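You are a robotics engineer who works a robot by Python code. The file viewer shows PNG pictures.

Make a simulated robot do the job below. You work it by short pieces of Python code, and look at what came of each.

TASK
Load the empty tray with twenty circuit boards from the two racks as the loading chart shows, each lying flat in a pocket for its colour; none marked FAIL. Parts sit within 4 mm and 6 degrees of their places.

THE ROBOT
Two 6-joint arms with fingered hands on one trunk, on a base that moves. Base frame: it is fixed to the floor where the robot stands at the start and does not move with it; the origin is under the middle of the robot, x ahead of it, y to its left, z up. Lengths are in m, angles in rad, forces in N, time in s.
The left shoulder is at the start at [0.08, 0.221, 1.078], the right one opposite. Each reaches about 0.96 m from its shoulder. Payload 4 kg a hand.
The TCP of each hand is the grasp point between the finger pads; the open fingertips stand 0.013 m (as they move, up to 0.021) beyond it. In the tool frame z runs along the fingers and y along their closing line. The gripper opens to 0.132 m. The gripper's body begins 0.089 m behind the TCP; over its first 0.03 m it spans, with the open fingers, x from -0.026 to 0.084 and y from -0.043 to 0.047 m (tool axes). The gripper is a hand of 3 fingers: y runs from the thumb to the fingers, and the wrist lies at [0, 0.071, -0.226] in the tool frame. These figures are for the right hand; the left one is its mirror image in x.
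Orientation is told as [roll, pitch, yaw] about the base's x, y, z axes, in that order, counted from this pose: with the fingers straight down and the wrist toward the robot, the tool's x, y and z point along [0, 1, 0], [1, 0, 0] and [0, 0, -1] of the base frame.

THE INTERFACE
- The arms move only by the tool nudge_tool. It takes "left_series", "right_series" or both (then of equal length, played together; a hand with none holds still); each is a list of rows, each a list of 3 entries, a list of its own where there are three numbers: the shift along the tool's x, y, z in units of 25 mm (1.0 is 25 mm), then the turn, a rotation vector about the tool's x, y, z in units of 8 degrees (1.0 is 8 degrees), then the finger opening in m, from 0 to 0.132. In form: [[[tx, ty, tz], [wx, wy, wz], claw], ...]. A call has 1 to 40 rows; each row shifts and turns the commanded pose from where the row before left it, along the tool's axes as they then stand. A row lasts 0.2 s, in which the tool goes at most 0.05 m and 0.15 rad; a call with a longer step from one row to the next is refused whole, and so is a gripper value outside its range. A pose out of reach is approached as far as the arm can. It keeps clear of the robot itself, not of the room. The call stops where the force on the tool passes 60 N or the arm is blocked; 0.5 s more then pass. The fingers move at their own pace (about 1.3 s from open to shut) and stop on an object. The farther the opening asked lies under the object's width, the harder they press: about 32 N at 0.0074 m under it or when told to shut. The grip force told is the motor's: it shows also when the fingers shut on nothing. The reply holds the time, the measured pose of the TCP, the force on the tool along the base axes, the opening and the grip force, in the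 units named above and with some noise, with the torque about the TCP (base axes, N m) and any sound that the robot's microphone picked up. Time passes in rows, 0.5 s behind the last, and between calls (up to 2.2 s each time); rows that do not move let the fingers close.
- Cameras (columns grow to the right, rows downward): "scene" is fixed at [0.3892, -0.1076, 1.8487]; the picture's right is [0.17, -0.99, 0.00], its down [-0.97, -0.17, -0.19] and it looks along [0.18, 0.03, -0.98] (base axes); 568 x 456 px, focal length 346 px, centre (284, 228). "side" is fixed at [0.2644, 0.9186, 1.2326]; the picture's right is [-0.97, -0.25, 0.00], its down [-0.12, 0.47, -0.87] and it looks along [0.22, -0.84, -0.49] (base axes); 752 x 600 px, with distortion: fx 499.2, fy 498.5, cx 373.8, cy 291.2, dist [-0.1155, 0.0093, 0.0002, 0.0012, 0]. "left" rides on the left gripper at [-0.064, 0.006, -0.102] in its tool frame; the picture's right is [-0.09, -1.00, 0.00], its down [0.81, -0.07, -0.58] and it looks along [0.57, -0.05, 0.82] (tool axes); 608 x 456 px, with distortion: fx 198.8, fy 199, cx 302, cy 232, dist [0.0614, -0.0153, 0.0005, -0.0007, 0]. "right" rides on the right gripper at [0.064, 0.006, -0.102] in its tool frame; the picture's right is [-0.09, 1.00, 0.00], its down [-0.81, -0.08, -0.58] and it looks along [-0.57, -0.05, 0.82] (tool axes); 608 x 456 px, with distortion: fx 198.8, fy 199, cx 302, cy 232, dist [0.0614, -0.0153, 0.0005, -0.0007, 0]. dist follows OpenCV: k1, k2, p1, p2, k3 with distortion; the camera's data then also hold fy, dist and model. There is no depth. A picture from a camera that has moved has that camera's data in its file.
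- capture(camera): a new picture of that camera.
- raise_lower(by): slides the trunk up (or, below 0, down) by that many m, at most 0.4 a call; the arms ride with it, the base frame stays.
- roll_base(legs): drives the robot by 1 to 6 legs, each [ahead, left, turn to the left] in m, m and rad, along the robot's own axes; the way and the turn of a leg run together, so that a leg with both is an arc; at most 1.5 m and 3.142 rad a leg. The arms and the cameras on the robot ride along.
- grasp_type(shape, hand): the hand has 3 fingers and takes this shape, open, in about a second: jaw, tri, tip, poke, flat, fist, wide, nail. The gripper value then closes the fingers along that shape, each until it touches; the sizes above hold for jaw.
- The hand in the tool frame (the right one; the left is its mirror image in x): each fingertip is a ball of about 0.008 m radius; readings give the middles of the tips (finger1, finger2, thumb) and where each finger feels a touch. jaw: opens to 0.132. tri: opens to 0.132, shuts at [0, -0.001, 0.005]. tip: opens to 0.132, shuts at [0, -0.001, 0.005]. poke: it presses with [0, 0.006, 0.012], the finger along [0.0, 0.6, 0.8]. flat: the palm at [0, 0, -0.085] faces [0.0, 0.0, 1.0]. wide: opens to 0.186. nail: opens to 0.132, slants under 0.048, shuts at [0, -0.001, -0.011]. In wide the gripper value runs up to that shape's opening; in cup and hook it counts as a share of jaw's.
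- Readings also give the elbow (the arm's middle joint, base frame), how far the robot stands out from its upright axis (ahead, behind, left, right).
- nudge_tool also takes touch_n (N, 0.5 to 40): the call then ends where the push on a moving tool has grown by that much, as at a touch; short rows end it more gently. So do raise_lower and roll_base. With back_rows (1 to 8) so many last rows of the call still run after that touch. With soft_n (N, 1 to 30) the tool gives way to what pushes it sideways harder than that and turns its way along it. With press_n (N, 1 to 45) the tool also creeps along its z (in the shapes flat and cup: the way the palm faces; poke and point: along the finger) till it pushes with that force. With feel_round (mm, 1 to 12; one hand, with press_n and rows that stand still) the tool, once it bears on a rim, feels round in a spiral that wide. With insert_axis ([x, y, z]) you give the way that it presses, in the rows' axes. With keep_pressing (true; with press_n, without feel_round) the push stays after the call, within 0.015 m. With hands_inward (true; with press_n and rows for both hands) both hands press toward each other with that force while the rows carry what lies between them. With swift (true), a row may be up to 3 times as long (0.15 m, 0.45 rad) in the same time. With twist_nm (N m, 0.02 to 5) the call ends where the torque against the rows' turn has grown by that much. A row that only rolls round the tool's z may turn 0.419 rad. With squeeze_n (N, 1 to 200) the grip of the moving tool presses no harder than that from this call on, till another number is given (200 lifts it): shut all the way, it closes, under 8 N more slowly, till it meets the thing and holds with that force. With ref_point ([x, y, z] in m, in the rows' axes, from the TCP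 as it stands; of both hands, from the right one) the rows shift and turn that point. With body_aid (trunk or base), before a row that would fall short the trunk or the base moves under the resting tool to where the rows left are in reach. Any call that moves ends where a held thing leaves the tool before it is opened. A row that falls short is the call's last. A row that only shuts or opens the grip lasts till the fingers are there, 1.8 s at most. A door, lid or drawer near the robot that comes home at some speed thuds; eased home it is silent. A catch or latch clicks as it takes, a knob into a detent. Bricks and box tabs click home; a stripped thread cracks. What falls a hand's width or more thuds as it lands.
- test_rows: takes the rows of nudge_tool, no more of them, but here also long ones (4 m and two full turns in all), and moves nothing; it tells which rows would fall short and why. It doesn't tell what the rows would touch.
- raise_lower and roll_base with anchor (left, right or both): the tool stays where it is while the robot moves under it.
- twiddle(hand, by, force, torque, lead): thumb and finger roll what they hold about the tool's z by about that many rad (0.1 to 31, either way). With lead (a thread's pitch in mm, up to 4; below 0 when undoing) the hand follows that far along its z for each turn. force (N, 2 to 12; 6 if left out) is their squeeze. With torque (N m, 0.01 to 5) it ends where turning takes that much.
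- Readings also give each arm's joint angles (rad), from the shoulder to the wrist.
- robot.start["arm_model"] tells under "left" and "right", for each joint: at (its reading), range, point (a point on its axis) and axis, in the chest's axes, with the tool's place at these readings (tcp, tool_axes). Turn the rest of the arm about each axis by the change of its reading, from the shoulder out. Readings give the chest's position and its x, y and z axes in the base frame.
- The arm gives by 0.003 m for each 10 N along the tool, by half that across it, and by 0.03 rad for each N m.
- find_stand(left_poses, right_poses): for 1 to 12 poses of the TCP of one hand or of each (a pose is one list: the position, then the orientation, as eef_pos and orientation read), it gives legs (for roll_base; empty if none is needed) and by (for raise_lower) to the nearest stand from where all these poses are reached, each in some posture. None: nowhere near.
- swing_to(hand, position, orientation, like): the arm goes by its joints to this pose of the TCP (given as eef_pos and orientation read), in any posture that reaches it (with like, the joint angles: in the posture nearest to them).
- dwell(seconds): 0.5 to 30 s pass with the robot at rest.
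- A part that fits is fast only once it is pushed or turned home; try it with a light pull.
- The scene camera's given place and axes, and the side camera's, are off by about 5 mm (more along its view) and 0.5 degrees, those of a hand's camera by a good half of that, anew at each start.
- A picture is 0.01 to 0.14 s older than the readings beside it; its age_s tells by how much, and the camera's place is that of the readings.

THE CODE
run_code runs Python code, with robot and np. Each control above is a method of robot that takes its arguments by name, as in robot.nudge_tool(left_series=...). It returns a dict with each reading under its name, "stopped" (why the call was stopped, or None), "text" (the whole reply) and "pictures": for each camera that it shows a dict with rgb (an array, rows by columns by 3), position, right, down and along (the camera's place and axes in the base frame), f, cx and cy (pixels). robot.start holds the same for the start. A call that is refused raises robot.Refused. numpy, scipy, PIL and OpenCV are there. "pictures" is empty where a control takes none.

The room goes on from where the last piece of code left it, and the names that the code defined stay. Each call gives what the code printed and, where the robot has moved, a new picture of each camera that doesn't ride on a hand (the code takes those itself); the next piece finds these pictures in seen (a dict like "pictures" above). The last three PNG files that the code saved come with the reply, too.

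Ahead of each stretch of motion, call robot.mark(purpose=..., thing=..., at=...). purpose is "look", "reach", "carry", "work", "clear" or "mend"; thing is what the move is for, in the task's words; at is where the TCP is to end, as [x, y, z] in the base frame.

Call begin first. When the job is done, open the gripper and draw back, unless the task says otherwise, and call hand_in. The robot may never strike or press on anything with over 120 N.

Request:
begin()

```text
The code runs in /workdir/runs/start0.
time: 0.0
left_eef_pos: [0.2811, 0.4283, 0.5476]
left_orientation: [0.372, -0.341, -0.066]
left_contact_force: [-0.4, -0.4, 0.0]
left_ft_torque: [-0.01, 0.0, 0.02]
left_finger_gap: 0.1319
left_gripper_force: 0.0
left_shape: jaw
left_fingertips: [[-0.0118, 0.0742, 0.0044], [0.0125, 0.0735, 0.0048], [-0.0001, -0.0749, 0.0044]]
left_joint angles: [0.579, -0.4, 0.0, 2.232, -0.494, -1.93, -0.607]
left_elbow: [-0.0144, 0.1599, 0.7172]
right_eef_pos: [0.2464, -0.2339, 1.143]
right_orientation: [0.0, 0.0, 0.001]
right_contact_force: [0.5, 1.0, 0.3]
right_ft_torque: [-0.06, 0.0, 0.01]
right_finger_gap: 0.1316
right_gripper_force: 0.1
right_shape: jaw
right_fingertips: [[0.0124, 0.0743, 0.0043], [-0.0117, 0.0738, 0.0045], [-0.0001, -0.0747, 0.0042]]
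right_joint angles: [0.058, 1.412, 0.0, 2.262, 0.04, 1.913, -0.031]
right_elbow: [0.4588, -0.2445, 1.055]
trunk travel left (down, up): [-0.33, 0.51]
robot x, y, heading: [0.0014, 0.0009, -0.006]
stands out: [0.529, 0.29, 0.447, 0.297]
chest position: [0.002, -0.0006, 1.0772]
chest axes: [[1.0, 0.0, -0.0018], [0.0, 1.0, 0.0], [0.0018, 0.0, 1.0]]
at 0 s; pictures: scene, side
```

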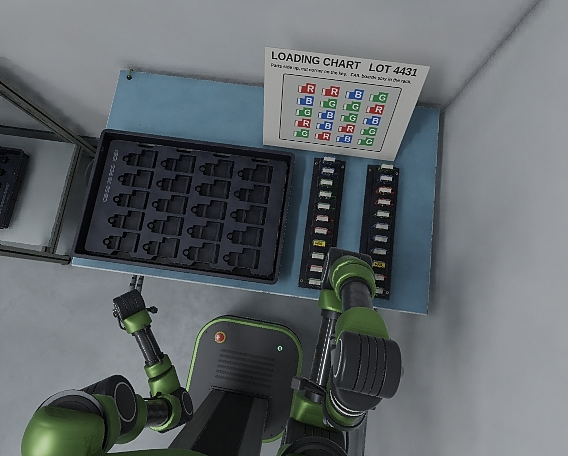

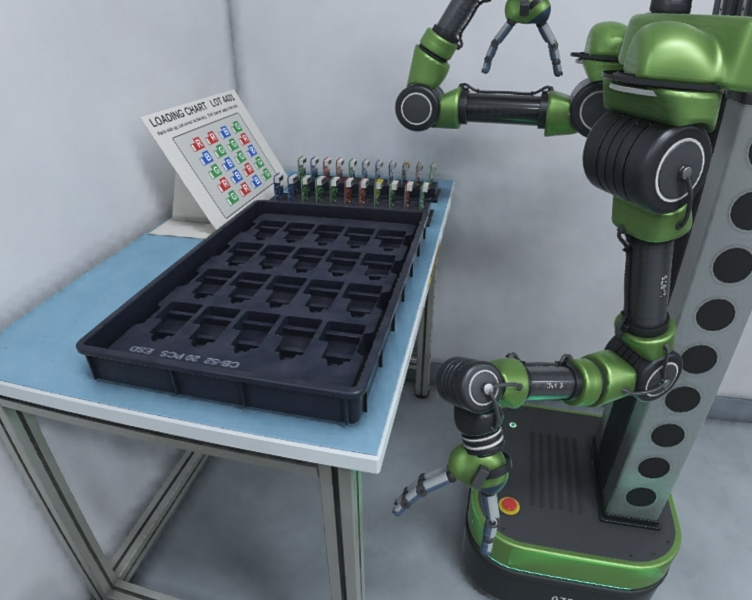

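```python
import numpy as np, cv2, json
from PIL import Image
print(robot.start.keys())
for k,v in robot.start.items():
    if k not in('pictures','text'): print(k,v)
for c,p in robot.start['pictures'].items():
    print(c,{k:v for k,v in p.items() if k!='rgb'})
def save(img,name,s=1,crop=None):
    if crop: img=img[crop[1]:crop[3],crop[0]:crop[2]]
    if s!=1: img=cv2.resize(img,None,fx=s,fy=s,interpolation=cv2.INTER_CUBIC)
    Image.fromarray(np.asarray(img).astype(np.uint8)).save(name)
sc=robot.start['pictures']['scene']['rgb']
save(sc,'a.png',6,(250,35,450,170))
save(sc,'b.png',6,(280,140,430,320))
r=robot.capture(camera='right')
print(r.keys())
save(r['pictures']['right']['rgb'],'c.png',2)
print({k:v for k,v in r['pictures']['right'].items() if k!='rgb'})
```

```text
dict_keys(['stopped', 'text', 'time', 'left_eef_pos', 'left_orientation', 'left_contact_force', 'left_ft_torque', 'left_finger_gap', 'left_gripper_force', 'left_shape', 'left_fingertips', 'left_joint angles', 'left_elbow', 'right_eef_pos', 'right_orientation', 'right_contact_force', 'right_ft_torque', 'right_finger_gap', 'right_gripper_force', 'right_shape', 'right_fingertips', 'right_joint angles', 'right_elbow', 'trunk travel left (down, up)', 'robot x, y, heading', 'stands out', 'chest position', 'chest axes', 'pictures', 'arm_model'])
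stopped None
time 0.0
left_eef_pos [0.2811, 0.4283, 0.5476]
left_orientation [0.372, -0.341, -0.066]
left_contact_force [-0.4, -0.4, 0.0]
left_ft_torque [-0.01, 0.0, 0.02]
left_finger_gap 0.1319
left_gripper_force 0.0
left_shape jaw
left_fingertips [[-0.0118, 0.0742, 0.0044], [0.0125, 0.0735, 0.0048], [-0.0001, -0.0749, 0.0044]]
left_joint angles [0.579, -0.4, 0.0, 2.232, -0.494, -1.93, -0.607]
left_elbow [-0.0144, 0.1599, 0.7172]
right_eef_pos [0.2464, -0.2339, 1.143]
right_orientation [0.0, 0.0, 0.001]
right_contact_force [0.5, 1.0, 0.3]
right_ft_torque [-0.06, 0.0, 0.01]
right_finger_gap 0.1316
right_gripper_force 0.1
right_shape jaw
right_fingertips [[0.0124, 0.0743, 0.0043], [-0.0117, 0.0738, 0.0045], [-0.0001, -0.0747, 0.0042]]
right_joint angles [0.058, 1.412, 0.0, 2.262, 0.04, 1.913, -0.031]
right_elbow [0.4588, -0.2445, 1.055]
trunk travel left (down, up) [-0.33, 0.51]
robot x, y, heading [0.0014, 0.0009, -0.006]
stands out [0.529, 0.29, 0.447, 0.297]
chest position [0.002, -0.0006, 1.0772]
chest axes [[1.0, 0.0, -0.0018], [0.0, 1.0, 0.0], [0.0018, 0.0, 1.0]]
arm_model {'left': {'at': [0.57875, -0.39951, 0.0, 2.23315, -0.4941, -1.93033, -0.6079], 'range': [[-1.8675, 1.8675], [-1.15192, 2.16421], [0.0, 0.0], [0.03491, 2.56563], [-2.86234, 2.86234], [-2.00713, 2.00713], [-3.00197, 3.00197]], 'point': [[0.0779, 0.2208, 0.1039], [0.0781, 0.2208, 0.0003], [0.0417, 0.1969, -0.1034], [-0.0141, 0.1602, -0.3601], [0.0827, 0.2234, -0.3682], [0.2706, 0.3462, -0.3074], [0.2463, 0.3674, -0.3695]], 'axis': [[-0.0018, 0.0, 1.0], [0.5469, -0.8372, 0.001], [0.0, 0.0, 0.0], [0.5469, -0.8372, 0.001], [-0.808, -0.5282, -0.2613], [0.5855, -0.6697, -0.4569], [0.3464, -0.3029, 0.8878]], 'slides': [False, False, False, False, False, False, False], 'tcp': [0.28, 0.4282, -0.529], 'tool_axes':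 [[-0.062, 0.937, 0.3438], [0.9397, -0.0613, 0.3364], [0.3363, 0.344, -0.8767]]}, 'right': {'at': [0.05847, 1.41267, 0.0, 2.26142, 0.03979, 1.91218, -0.03142], 'range': [[-1.8675, 1.8675], [-1.15192, 2.16421], [0.0, 0.0], [0.03491, 2.56563], [-2.86234, 2.86234], [-2.00713, 2.00713], [-3.00197, 3.00197]], 'point': [[0.0779, -0.2208, 0.1039], [0.0781, -0.2208, 0.0003], [0.189, -0.2273, -0.0172], [0.4538, -0.2428, -0.0206], [0.4308, -0.2415, 0.0929], [0.3125, -0.2346, 0.2931], [0.2677, -0.2346, 0.2393]], 'axis': [[0.0018, 0.0, -1.0], [-0.0584, -0.9983, -0.0001], [0.0, 0.0, 0.0], [-0.0584, -0.9983, -0.0001], [-0.5083, 0.0296, 0.8606], [-0.0242, -0.9995, 0.0201], [-0.6409, 0.0, -0.7676]], 'slides': [False, False, False, False, False, False, False], 'tcp': [0.2424, -0.2346, 0.0673], 'tool_axes': [[0.0, 1.0, 0.0], [1.0, 0.0, 0.0024], [0.0024, 0.0, -1.0]]}}
scene {'position': array([ 0.3892, -0.1076,  1.8487]), 'right': array([ 0.1693, -0.9856,  0.    ]), 'down': array([-0.9683, -0.1663, -0.1862]), 'along': array([ 0.1835,  0.0315, -0.9825]), 'f': 345.8, 'cx': 284.0, 'cy': 228.0, 'age_s': 0.068}
right {'position': array([ 0.2516, -0.1699,  1.2457]), 'right': array([ 0.9956, -0.0935, -0.0019]), 'down': array([-0.0754, -0.8142,  0.5757]), 'along': array([-0.0553, -0.573 , -0.8176]), 'f': 198.8, 'cx': 302.0, 'cy': 232.0, 'fy': 199.0, 'dist': array([ 0.0614, -0.0153,  0.0005, -0.0007,  0.    ]), 'model': 'radial', 'age_s': 0.053}
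left {'position': array([0.2577, 0.334 , 0.6167]), 'right': array([-0.9314, -0.0258, -0.363 ]), 'down': array([-0.3119,  0.5704,  0.7598]), 'along': array([ 0.1874,  0.8209, -0.5394]), 'f': 198.8, 'cx': 302.0, 'cy': 232.0, 'fy': 199.0, 'dist': array([ 0.0614, -0.0153,  0.0005, -0.0007,  0.    ]), 'model': 'radial', 'age_s': 0.04}
side {'position': array([0.2644, 0.9186, 1.2326]), 'right': array([-0.9674, -0.2531,  0.    ]), 'down': array([-0.1236,  0.4726, -0.8726]), 'along': array([ 0.2208, -0.8442, -0.4885]), 'f': 499.2, 'cx': 373.8, 'cy': 291.2, 'fy': 498.5, 'dist': array([-0.1155,  0.0093,  0.0002,  0.0012,  0.    ]), 'model': 'radial', 'age_s': 0.103}
dict_keys(['stopped', 'text', 'taken', 'pictures'])
{'position': array([ 0.2516, -0.1699,  1.2457]), 'right': array([ 0.9956, -0.0935, -0.0019]), 'down': array([-0.0754, -0.8142,  0.5757]), 'along': array([-0.0553, -0.573 , -0.8176]), 'f': 198.8, 'cx': 302.0, 'cy': 232.0, 'fy': 199.0, 'dist': array([ 0.0614, -0.0153,  0.0005, -0.0007,  0.    ]), 'model': 'radial', 'age_s': 0.053}
at 0 s; pictures: a.png, b.png, c.png
```

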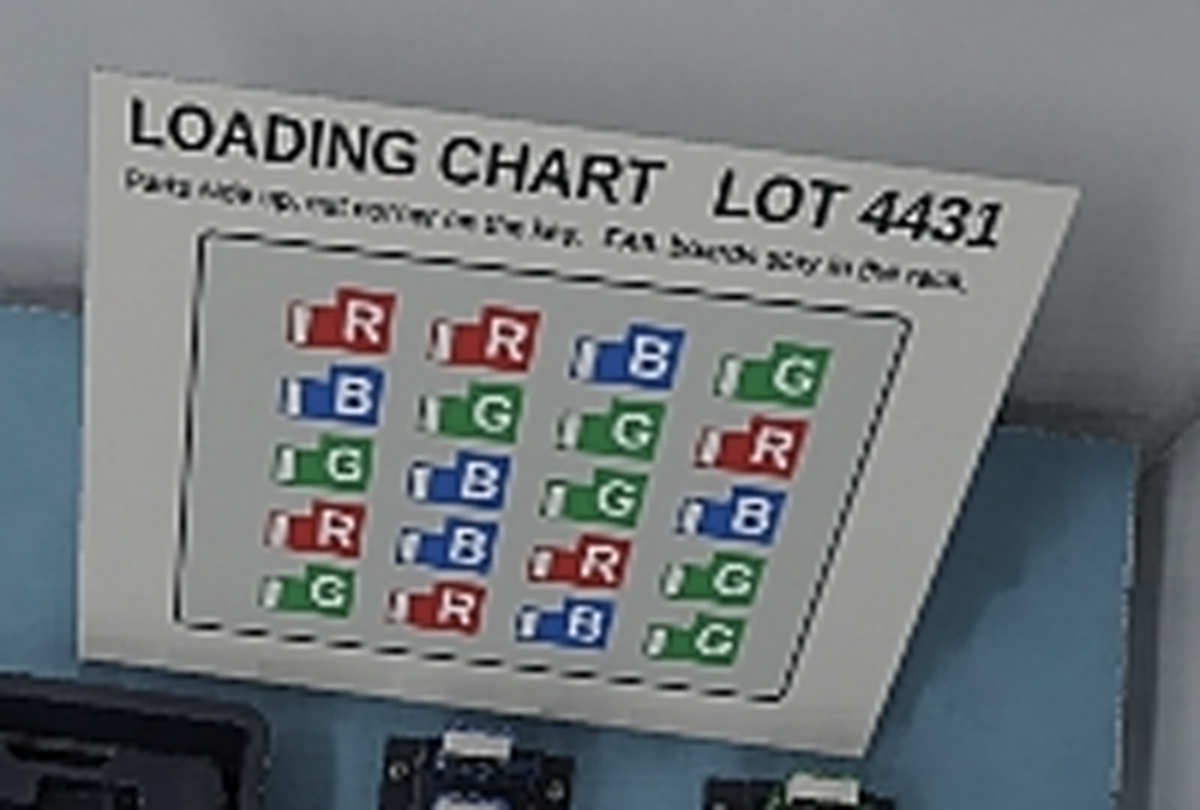

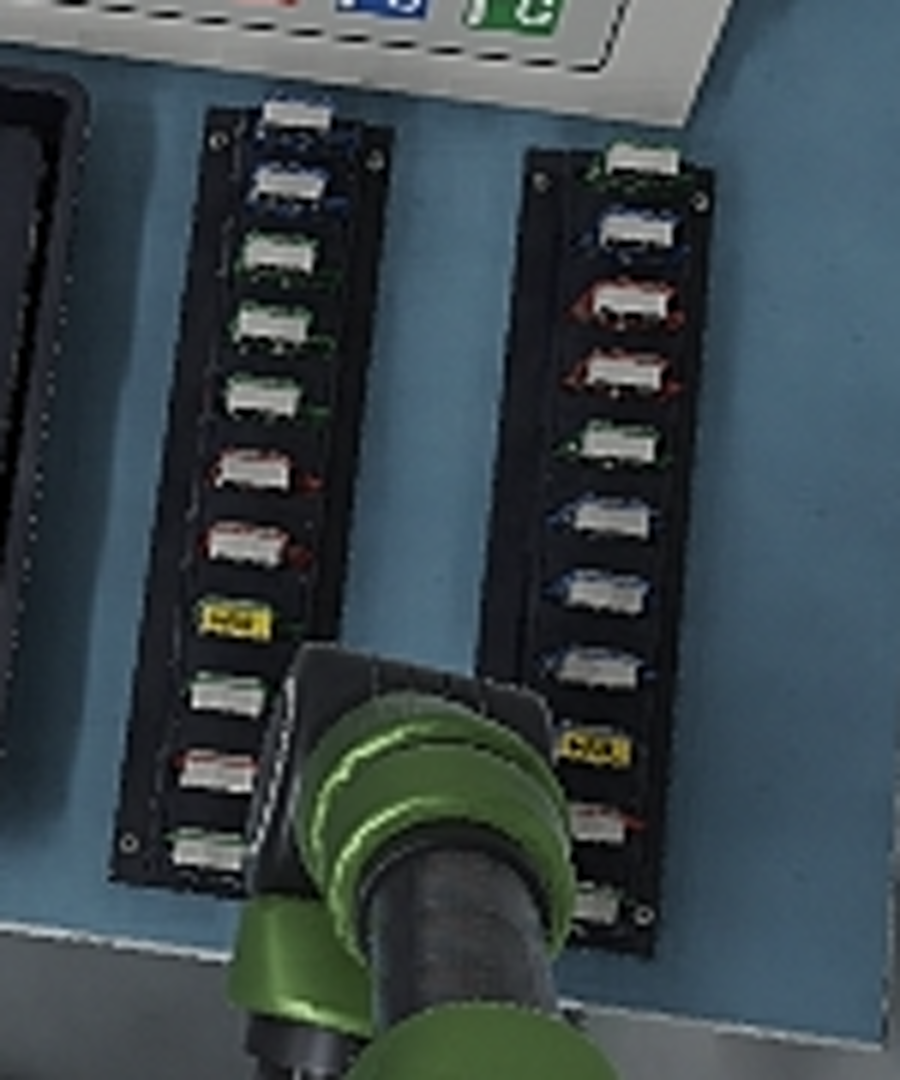

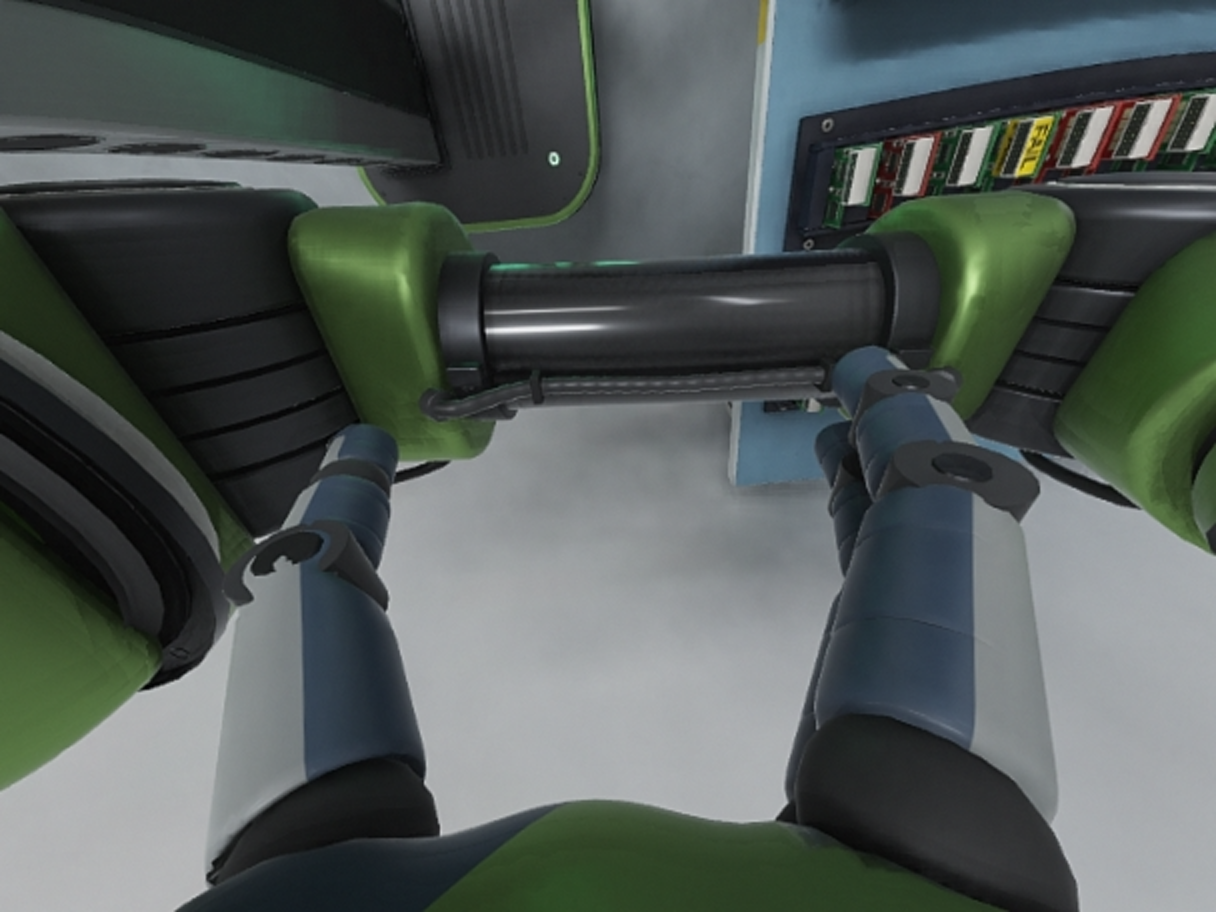

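```python
def cap(cam,n=1):
    ps=[robot.capture(camera=cam)['pictures'][cam] for i in range(n)]
    p=dict(ps[-1]); p['rgb']=np.mean([q['rgb'].astype(np.float32) for q in ps],0)
    return p
def save(img,name,s=1,crop=None,gamma=1.0,gain=1.0):
    img=np.asarray(img).astype(np.float32)
    if crop: img=img[crop[1]:crop[3],crop[0]:crop[2]]
    if s!=1: img=cv2.resize(img,None,fx=s,fy=s,interpolation=cv2.INTER_CUBIC)
    img=255*np.clip(img*gain/255,0,1)**gamma
    Image.fromarray(img.astype(np.uint8)).save(name)
S0=cap('scene',12); D0=cap('side',12); R0=cap('right',6)
save(S0['rgb'],'a.png',6,(65,120,305,295),gamma=0.7,gain=2)
save(D0['rgb'],'b.png',7,(260,140,450,230),gamma=0.8)
save(D0['rgb'],'c.png',4,(70,190,440,430),gamma=0.7,gain=1.8)
```

```text
at 0 s; pictures: a.png, b.png, c.png
```

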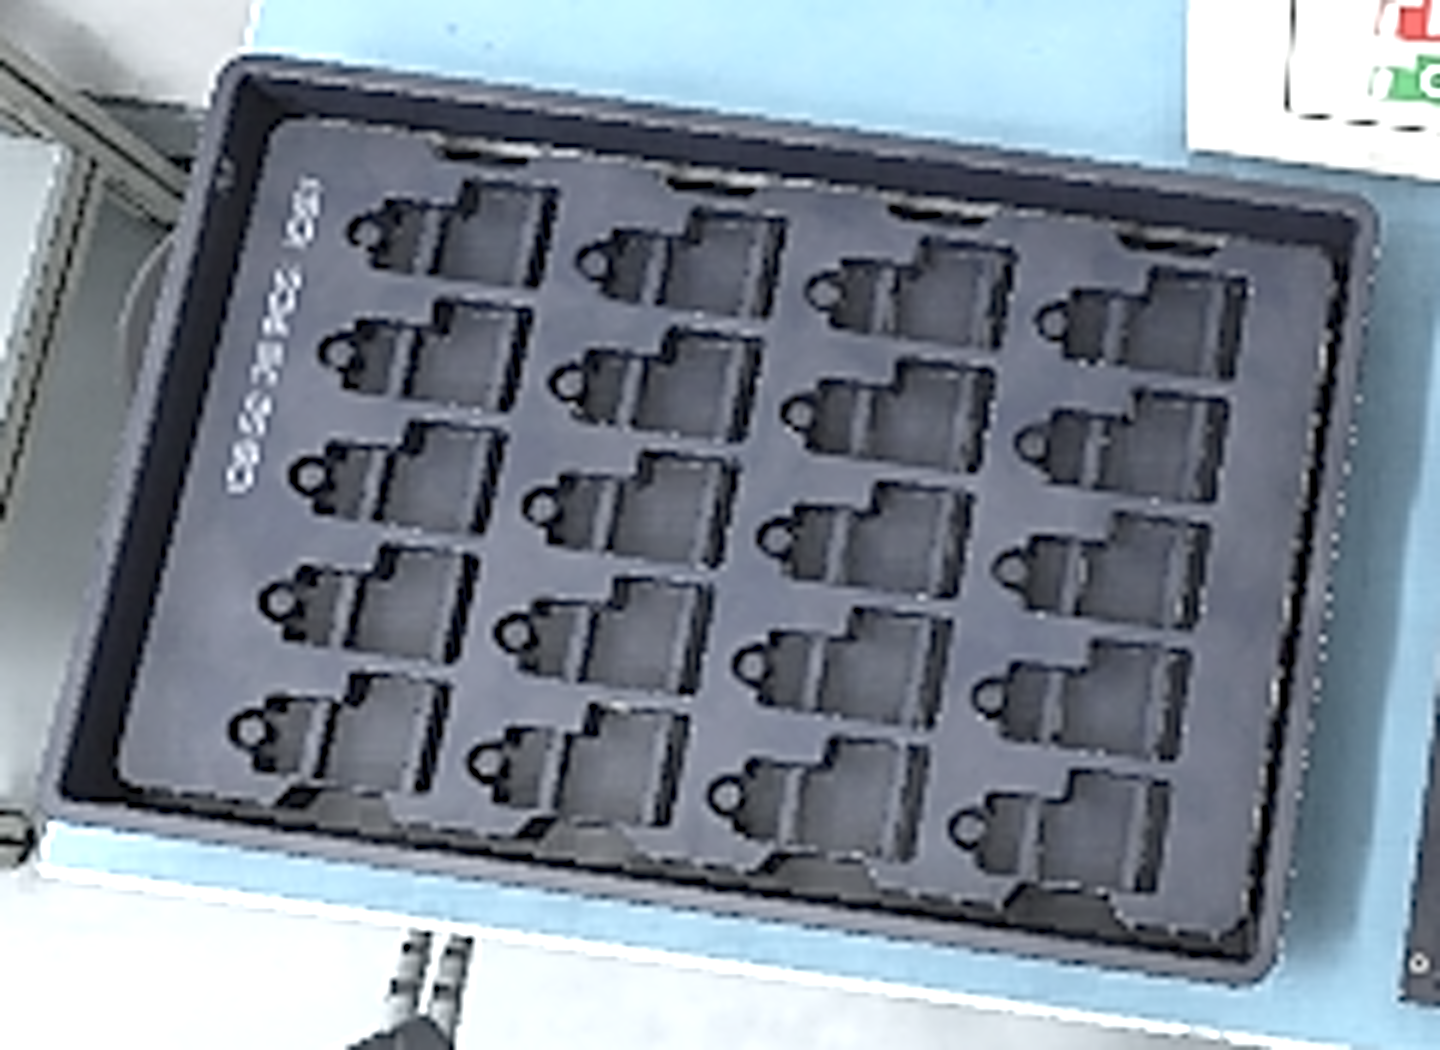

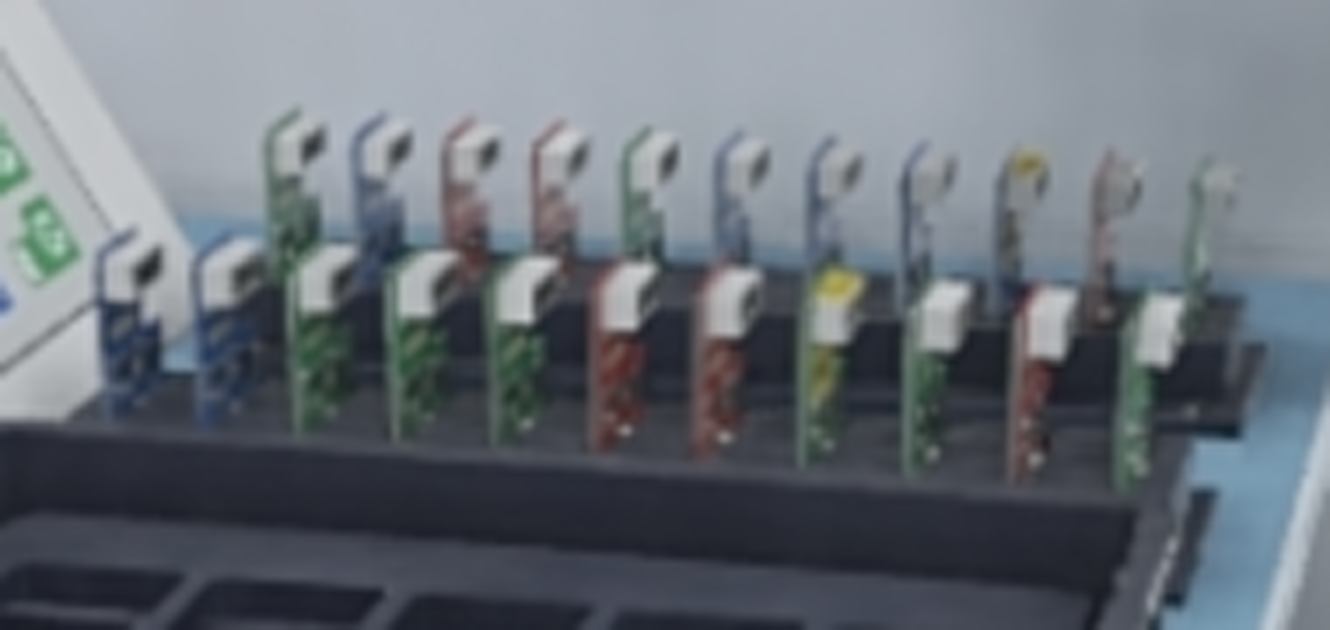

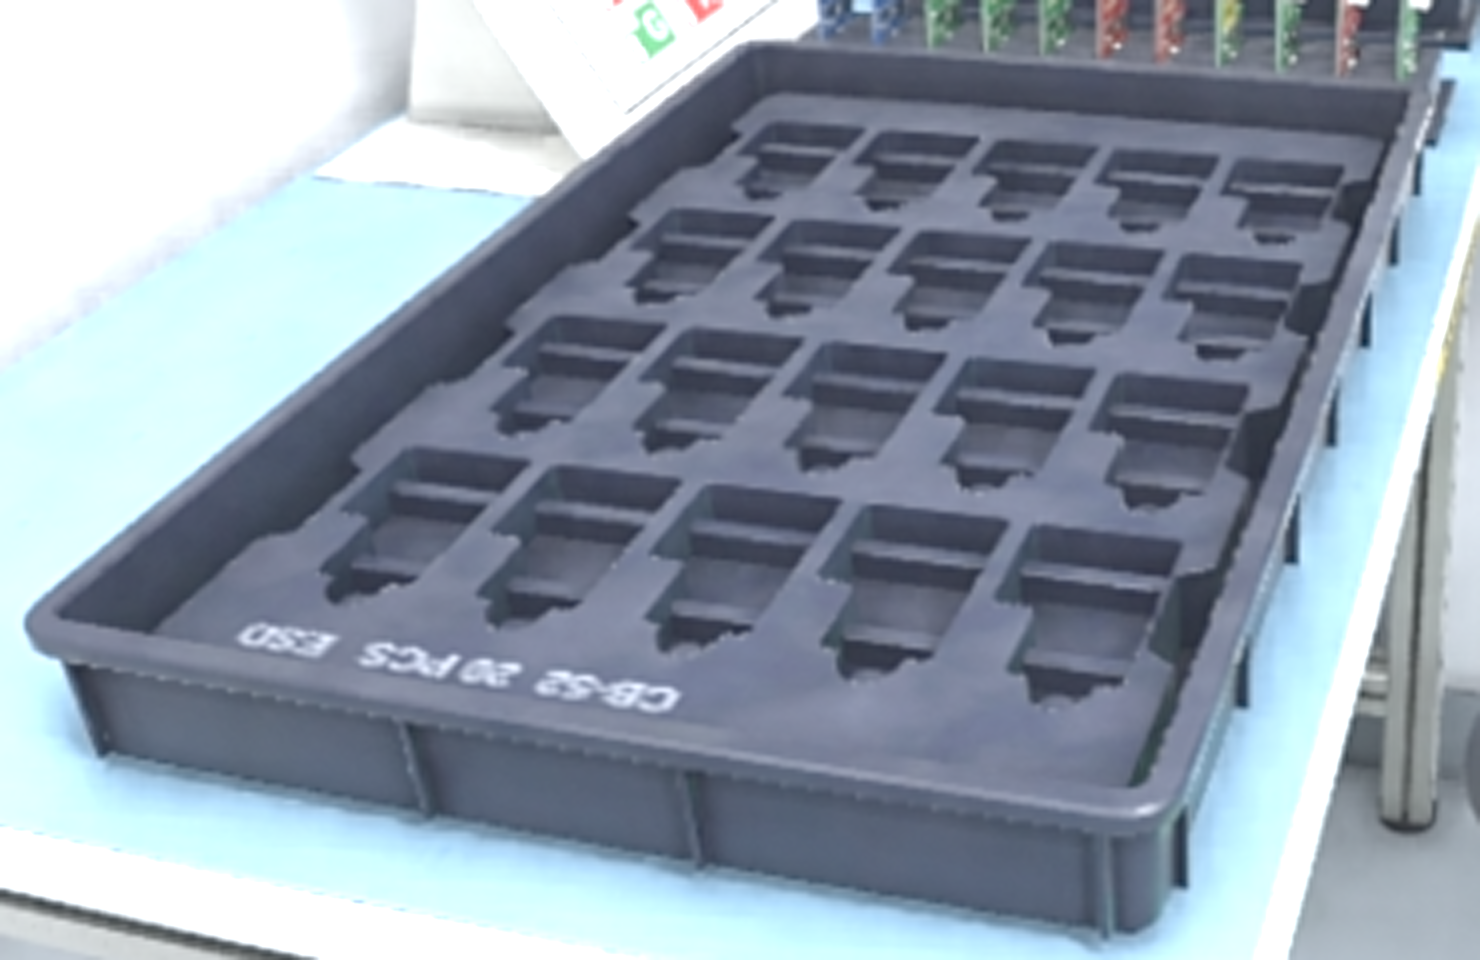

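```python
from scipy.spatial.transform import Rotation as Rot
from scipy.optimize import least_squares
np.set_printoptions(precision=4,suppress=True,linewidth=160)
def Kd(p):
    K=np.array([[p['f'],0,p['cx']],[0,p.get('fy',p['f']),p['cy']],[0,0,1.]])
    d=np.array(p.get('dist',np.zeros(5)),float)
    return K,d
def camR(p):
    M=np.array([p['right'],p['down'],p['along']],float).T
    u,s,vt=np.linalg.svd(M); return u@vt
def proj(p,X):
    X=np.atleast_2d(X).astype(float); K,d=Kd(p)
    c=(X-np.array(p['position']))@camR(p)
    x=c[:,0]/c[:,2];y=c[:,1]/c[:,2];r2=x*x+y*y
    k=1+d[0]*r2+d[1]*r2**2+d[4]*r2**3
    xd=x*k+2*d[2]*x*y+d[3]*(r2+2*x*x); yd=y*k+d[2]*(r2+2*y*y)+2*d[3]*x*y
    return np.stack([K[0,0]*xd+K[0,2],K[1,1]*yd+K[1,2]],1)
def ray(p,uv):
    K,d=Kd(p); uv=np.atleast_2d(uv).astype(float)
    n=cv2.undistortPointsIter(uv.reshape(-1,1,2),K,d,None,None,(3,50,1e-9)).reshape(-1,2)
    v=np.c_[n,np.ones(len(n))]@camR(p).T
    return v/np.linalg.norm(v,axis=1,keepdims=True)
def onz(p,uv,z):
    v=ray(p,uv);o=np.array(p['position']); return o+v*((z-o[2])/v[:,2])[:,None]
def tri(obs):
    A=np.zeros((3,3));b=np.zeros(3)
    for p,uv in obs:
        v=ray(p,uv)[0];M=np.eye(3)-np.outer(v,v);A+=M;b+=M@np.array(p['position'])
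    X=np.linalg.solve(A,b)
    return X,[proj(p,X)[0]-uv for p,uv in obs]
def px(u,v,s,crop): return np.array([(u+.5)/s-.5+crop[0],(v+.5)/s-.5+crop[1]])
a=lambda u,v:px(u,v,6,(65,120)); c=lambda u,v:px(u,v,4,(70,190)); b=lambda u,v:px(u,v,7,(260,140)); bb=lambda u,v:px(u,v,6,(280,140))
print('tray rim far-left',tri([(S0,a(225,62)),(D0,c(30,625))]))
print('tray rim near-left',tri([(S0,a(45,812)),(D0,c(1165,815))]))
print('tray rim far-right',tri([(S0,a(1375,205)),(D0,c(745,42))]))
print('pocket r4c0 near-right',tri([(S0,a(432,795)),(D0,c(1185,540))]))
print('pocket r0c0 far-right',tri([(S0,a(558,190)),(D0,c(405,447))]))
print('pocket r4c3 near-right',tri([(S0,a(1155,893)),(D0,c(1345,165))]))
print('table near-left',tri([(S0,(71.5,263.5)),(D0,(380,460))]))
print('fail1',tri([(S0,bb(235,622)),(D0,b(840,283))]))
print('fail2',tri([(S0,bb(595,748)),(D0,b(1028,162))]))
print('A0',tri([(S0,bb(297,115)),(D0,b(135,252))]))
print('A10',tri([(S0,bb(208,852)),(D0,b(1165,303))]))
print('B0',tri([(S0,bb(642,160)),(D0,b(300,128))]))
save(R0['rgb'],'a.png',6,(370,10,608,140),gamma=0.8)
save(S0['rgb'],'b.png',12,(305,150,405,240),gamma=0.8)
save(S0['rgb'],'c.png',10,(255,42,435,100))
```

```text
tray rim far-left (array([0.7769, 0.5222, 0.8639]), [array([0.5684, 1.1351]), array([-2.6613, -0.9091])])
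tray rim near-left (array([0.3903, 0.5079, 0.8617]), [array([-0.0307,  1.1796]), array([-2.979 , -0.4166])])
tray rim far-right (array([ 0.8027, -0.0667,  0.8627]), [array([0.0581, 0.338 ]), array([-0.429 , -0.1405])])
pocket r4c0 near-right (array([0.431 , 0.3378, 0.8396]), [array([-0.0042,  0.9511]), array([-1.91  , -0.2723])])
pocket r0c0 far-right (array([0.7486, 0.3514, 0.8389]), [array([0.1857, 0.5538]), array([-1.0661, -0.3458])])
pocket r4c3 near-right (array([ 0.4441, -0.019 ,  0.8417]), [array([-0.0174,  0.8356]), array([-1.1674, -0.1213])])
table near-left (array([0.3623, 0.5415, 0.7983]), [array([-0.1721,  2.0391]), array([-5.4431, -0.7095])])
fail1 (array([ 0.5395, -0.1799,  0.8954]), [array([0.02  , 0.5502]), array([-0.651 , -0.0992])])
fail2 (array([ 0.5101, -0.3515,  0.8947]), [array([0.0127, 0.478 ]), array([-0.499 , -0.0539])])
A0 (array([ 0.7916, -0.1727,  0.8914]), [array([0.1005, 0.7346]), array([-0.8463, -0.2703])])
A10 (array([ 0.4322, -0.1838,  0.8959]), [array([-0.0173,  0.9185]), array([-1.0829, -0.0806])])
B0 (array([ 0.7968, -0.3406,  0.8932]), [array([0.0551, 0.5614]), array([-0.5771, -0.1706])])
at 0 s; pictures: a.png, b.png, c.png
```

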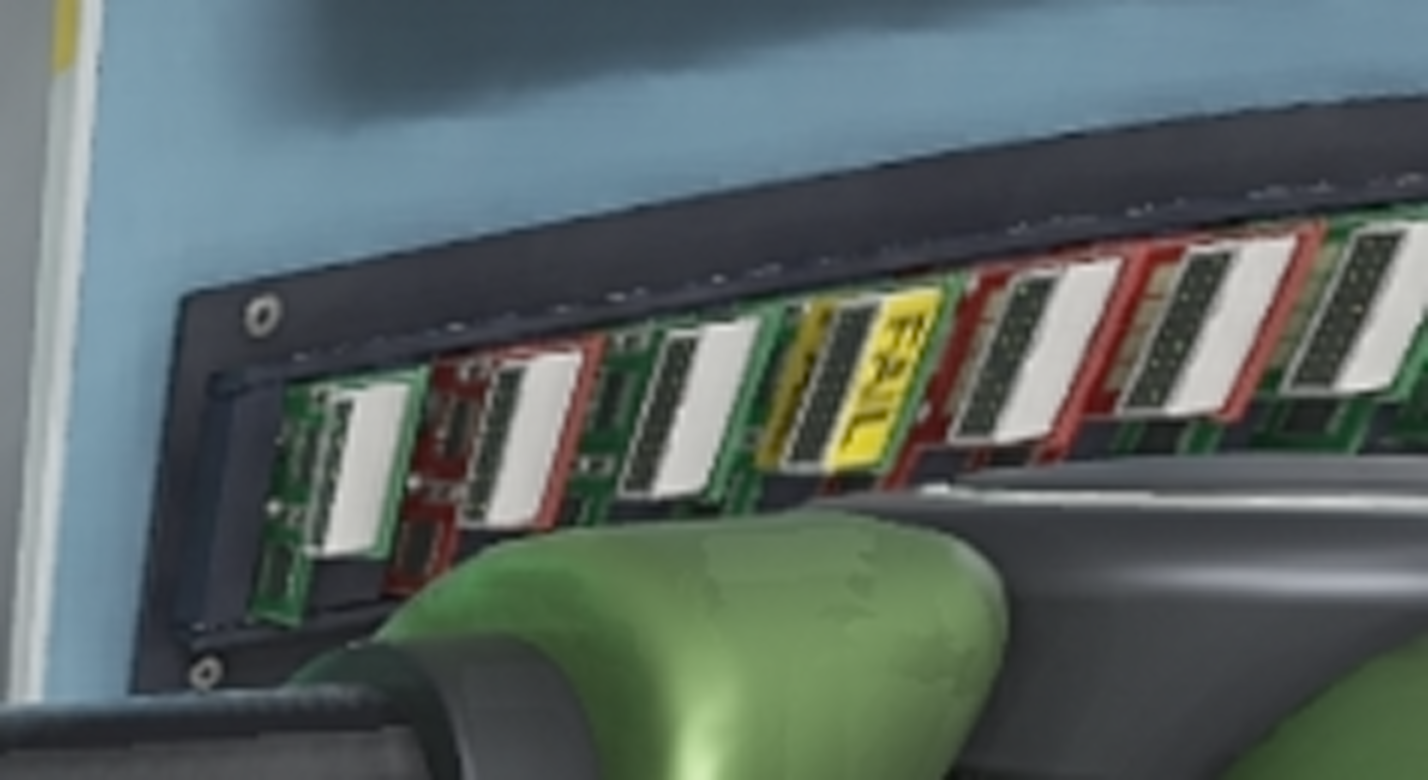

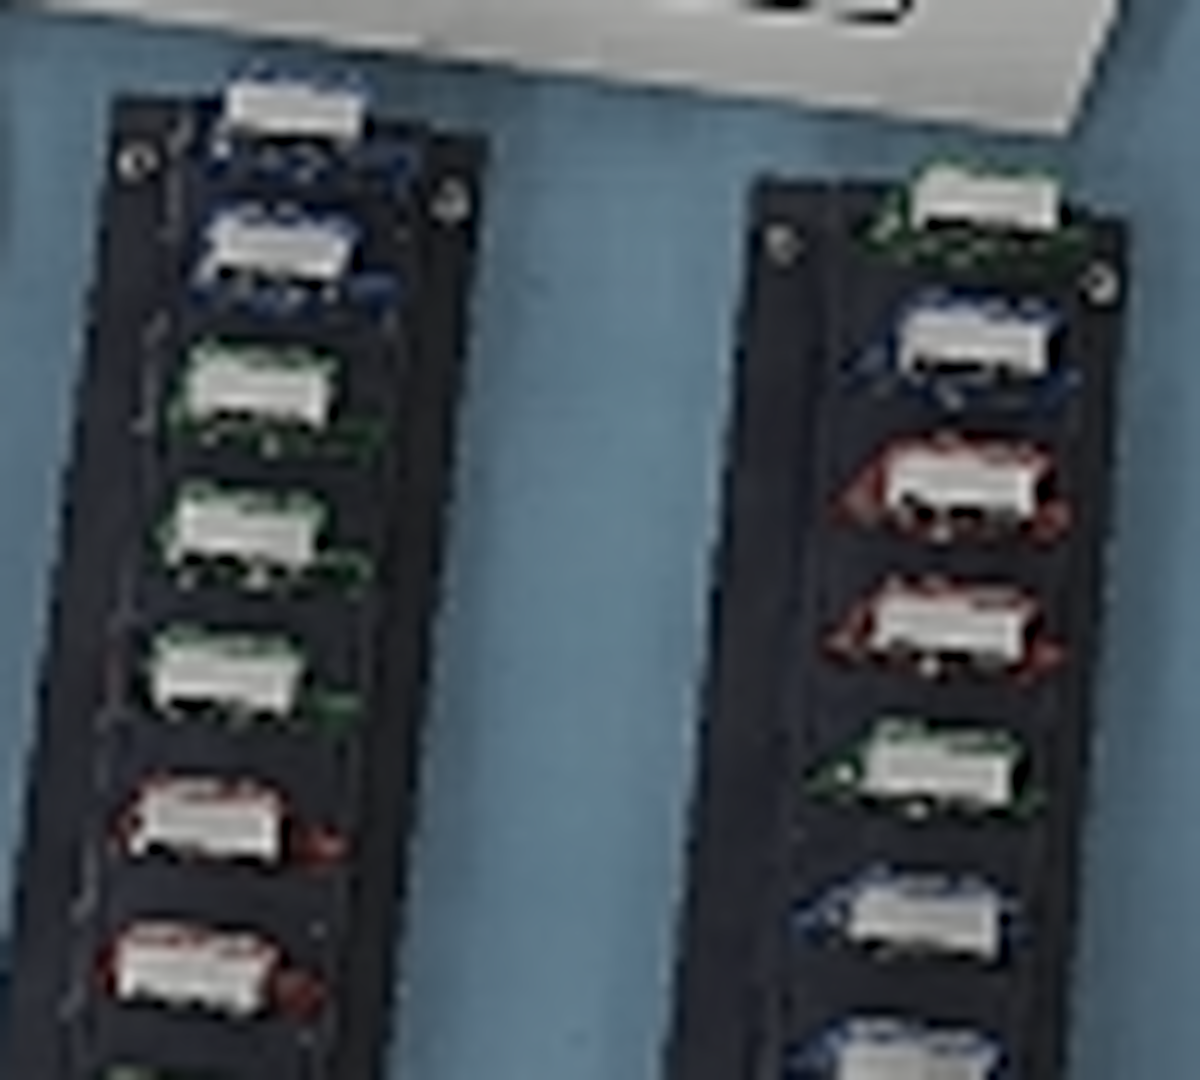

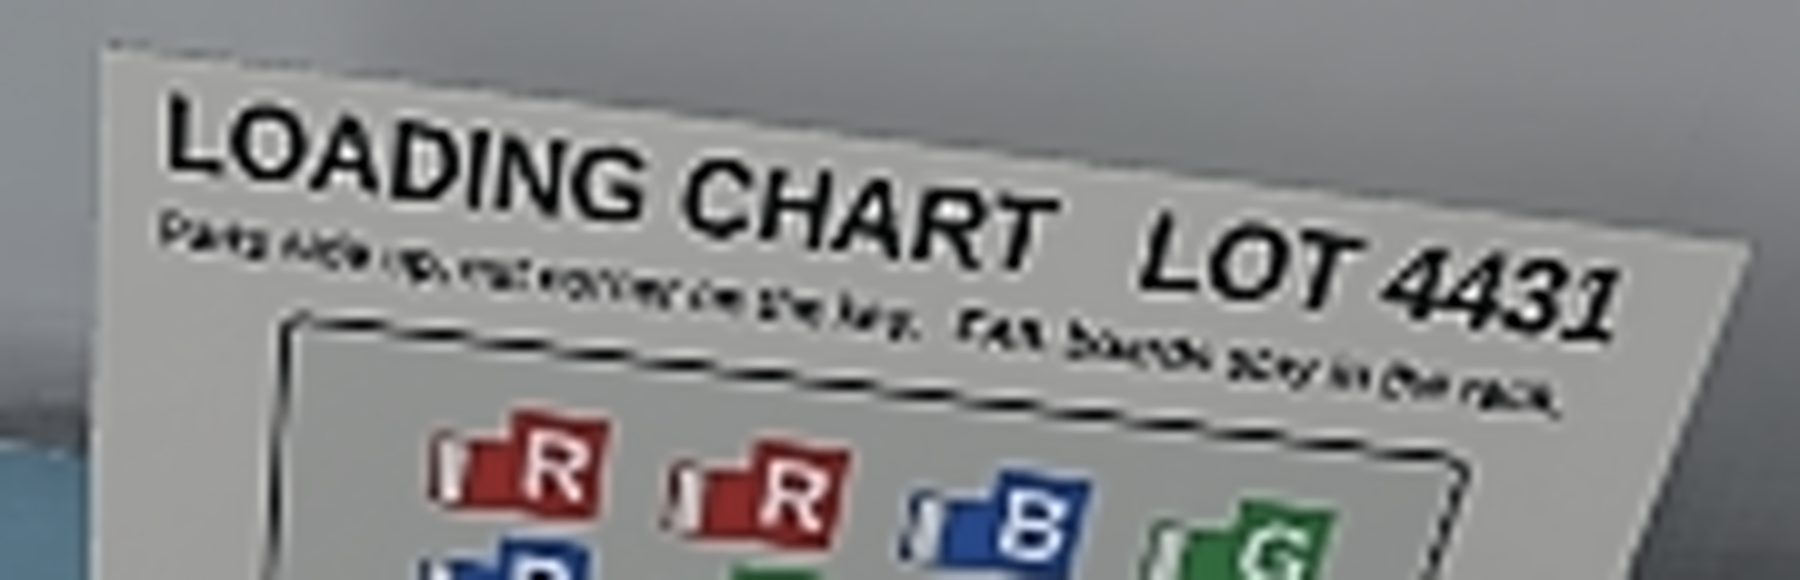

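```python
def ortho(p,org,ex,ey,w,h,res,img=None):
    # image right = ex, image down = ey ; org = top-left
    u,v=np.meshgrid(np.arange(int(round(w/res)))*res,np.arange(int(round(h/res)))*res)
    X=np.array(org)+u.reshape(-1,1)*np.array(ex)+v.reshape(-1,1)*np.array(ey)
    uv=proj(p,X).reshape(u.shape+(2,)).astype(np.float32)
    return cv2.remap((p['rgb'] if img is None else img).astype(np.float32),uv[...,0],uv[...,1],cv2.INTER_CUBIC)
o=ortho(S0,(0.85,0.56,0.84),(0,-1,0),(-1,0,0),0.7,0.5,0.0005)
save(o,'a.png',1,gamma=0.8,gain=2)
o=ortho(D0,(0.85,0.56,0.84),(0,-1,0),(-1,0,0),0.7,0.5,0.0005)
save(o,'b.png',1,gamma=0.8,gain=1.8)
save(D0['rgb'],'c.png',9,(230,300,390,380),gamma=0.8,gain=2.3)
```

```text
at 0 s; pictures: a.png, b.png, c.png
```

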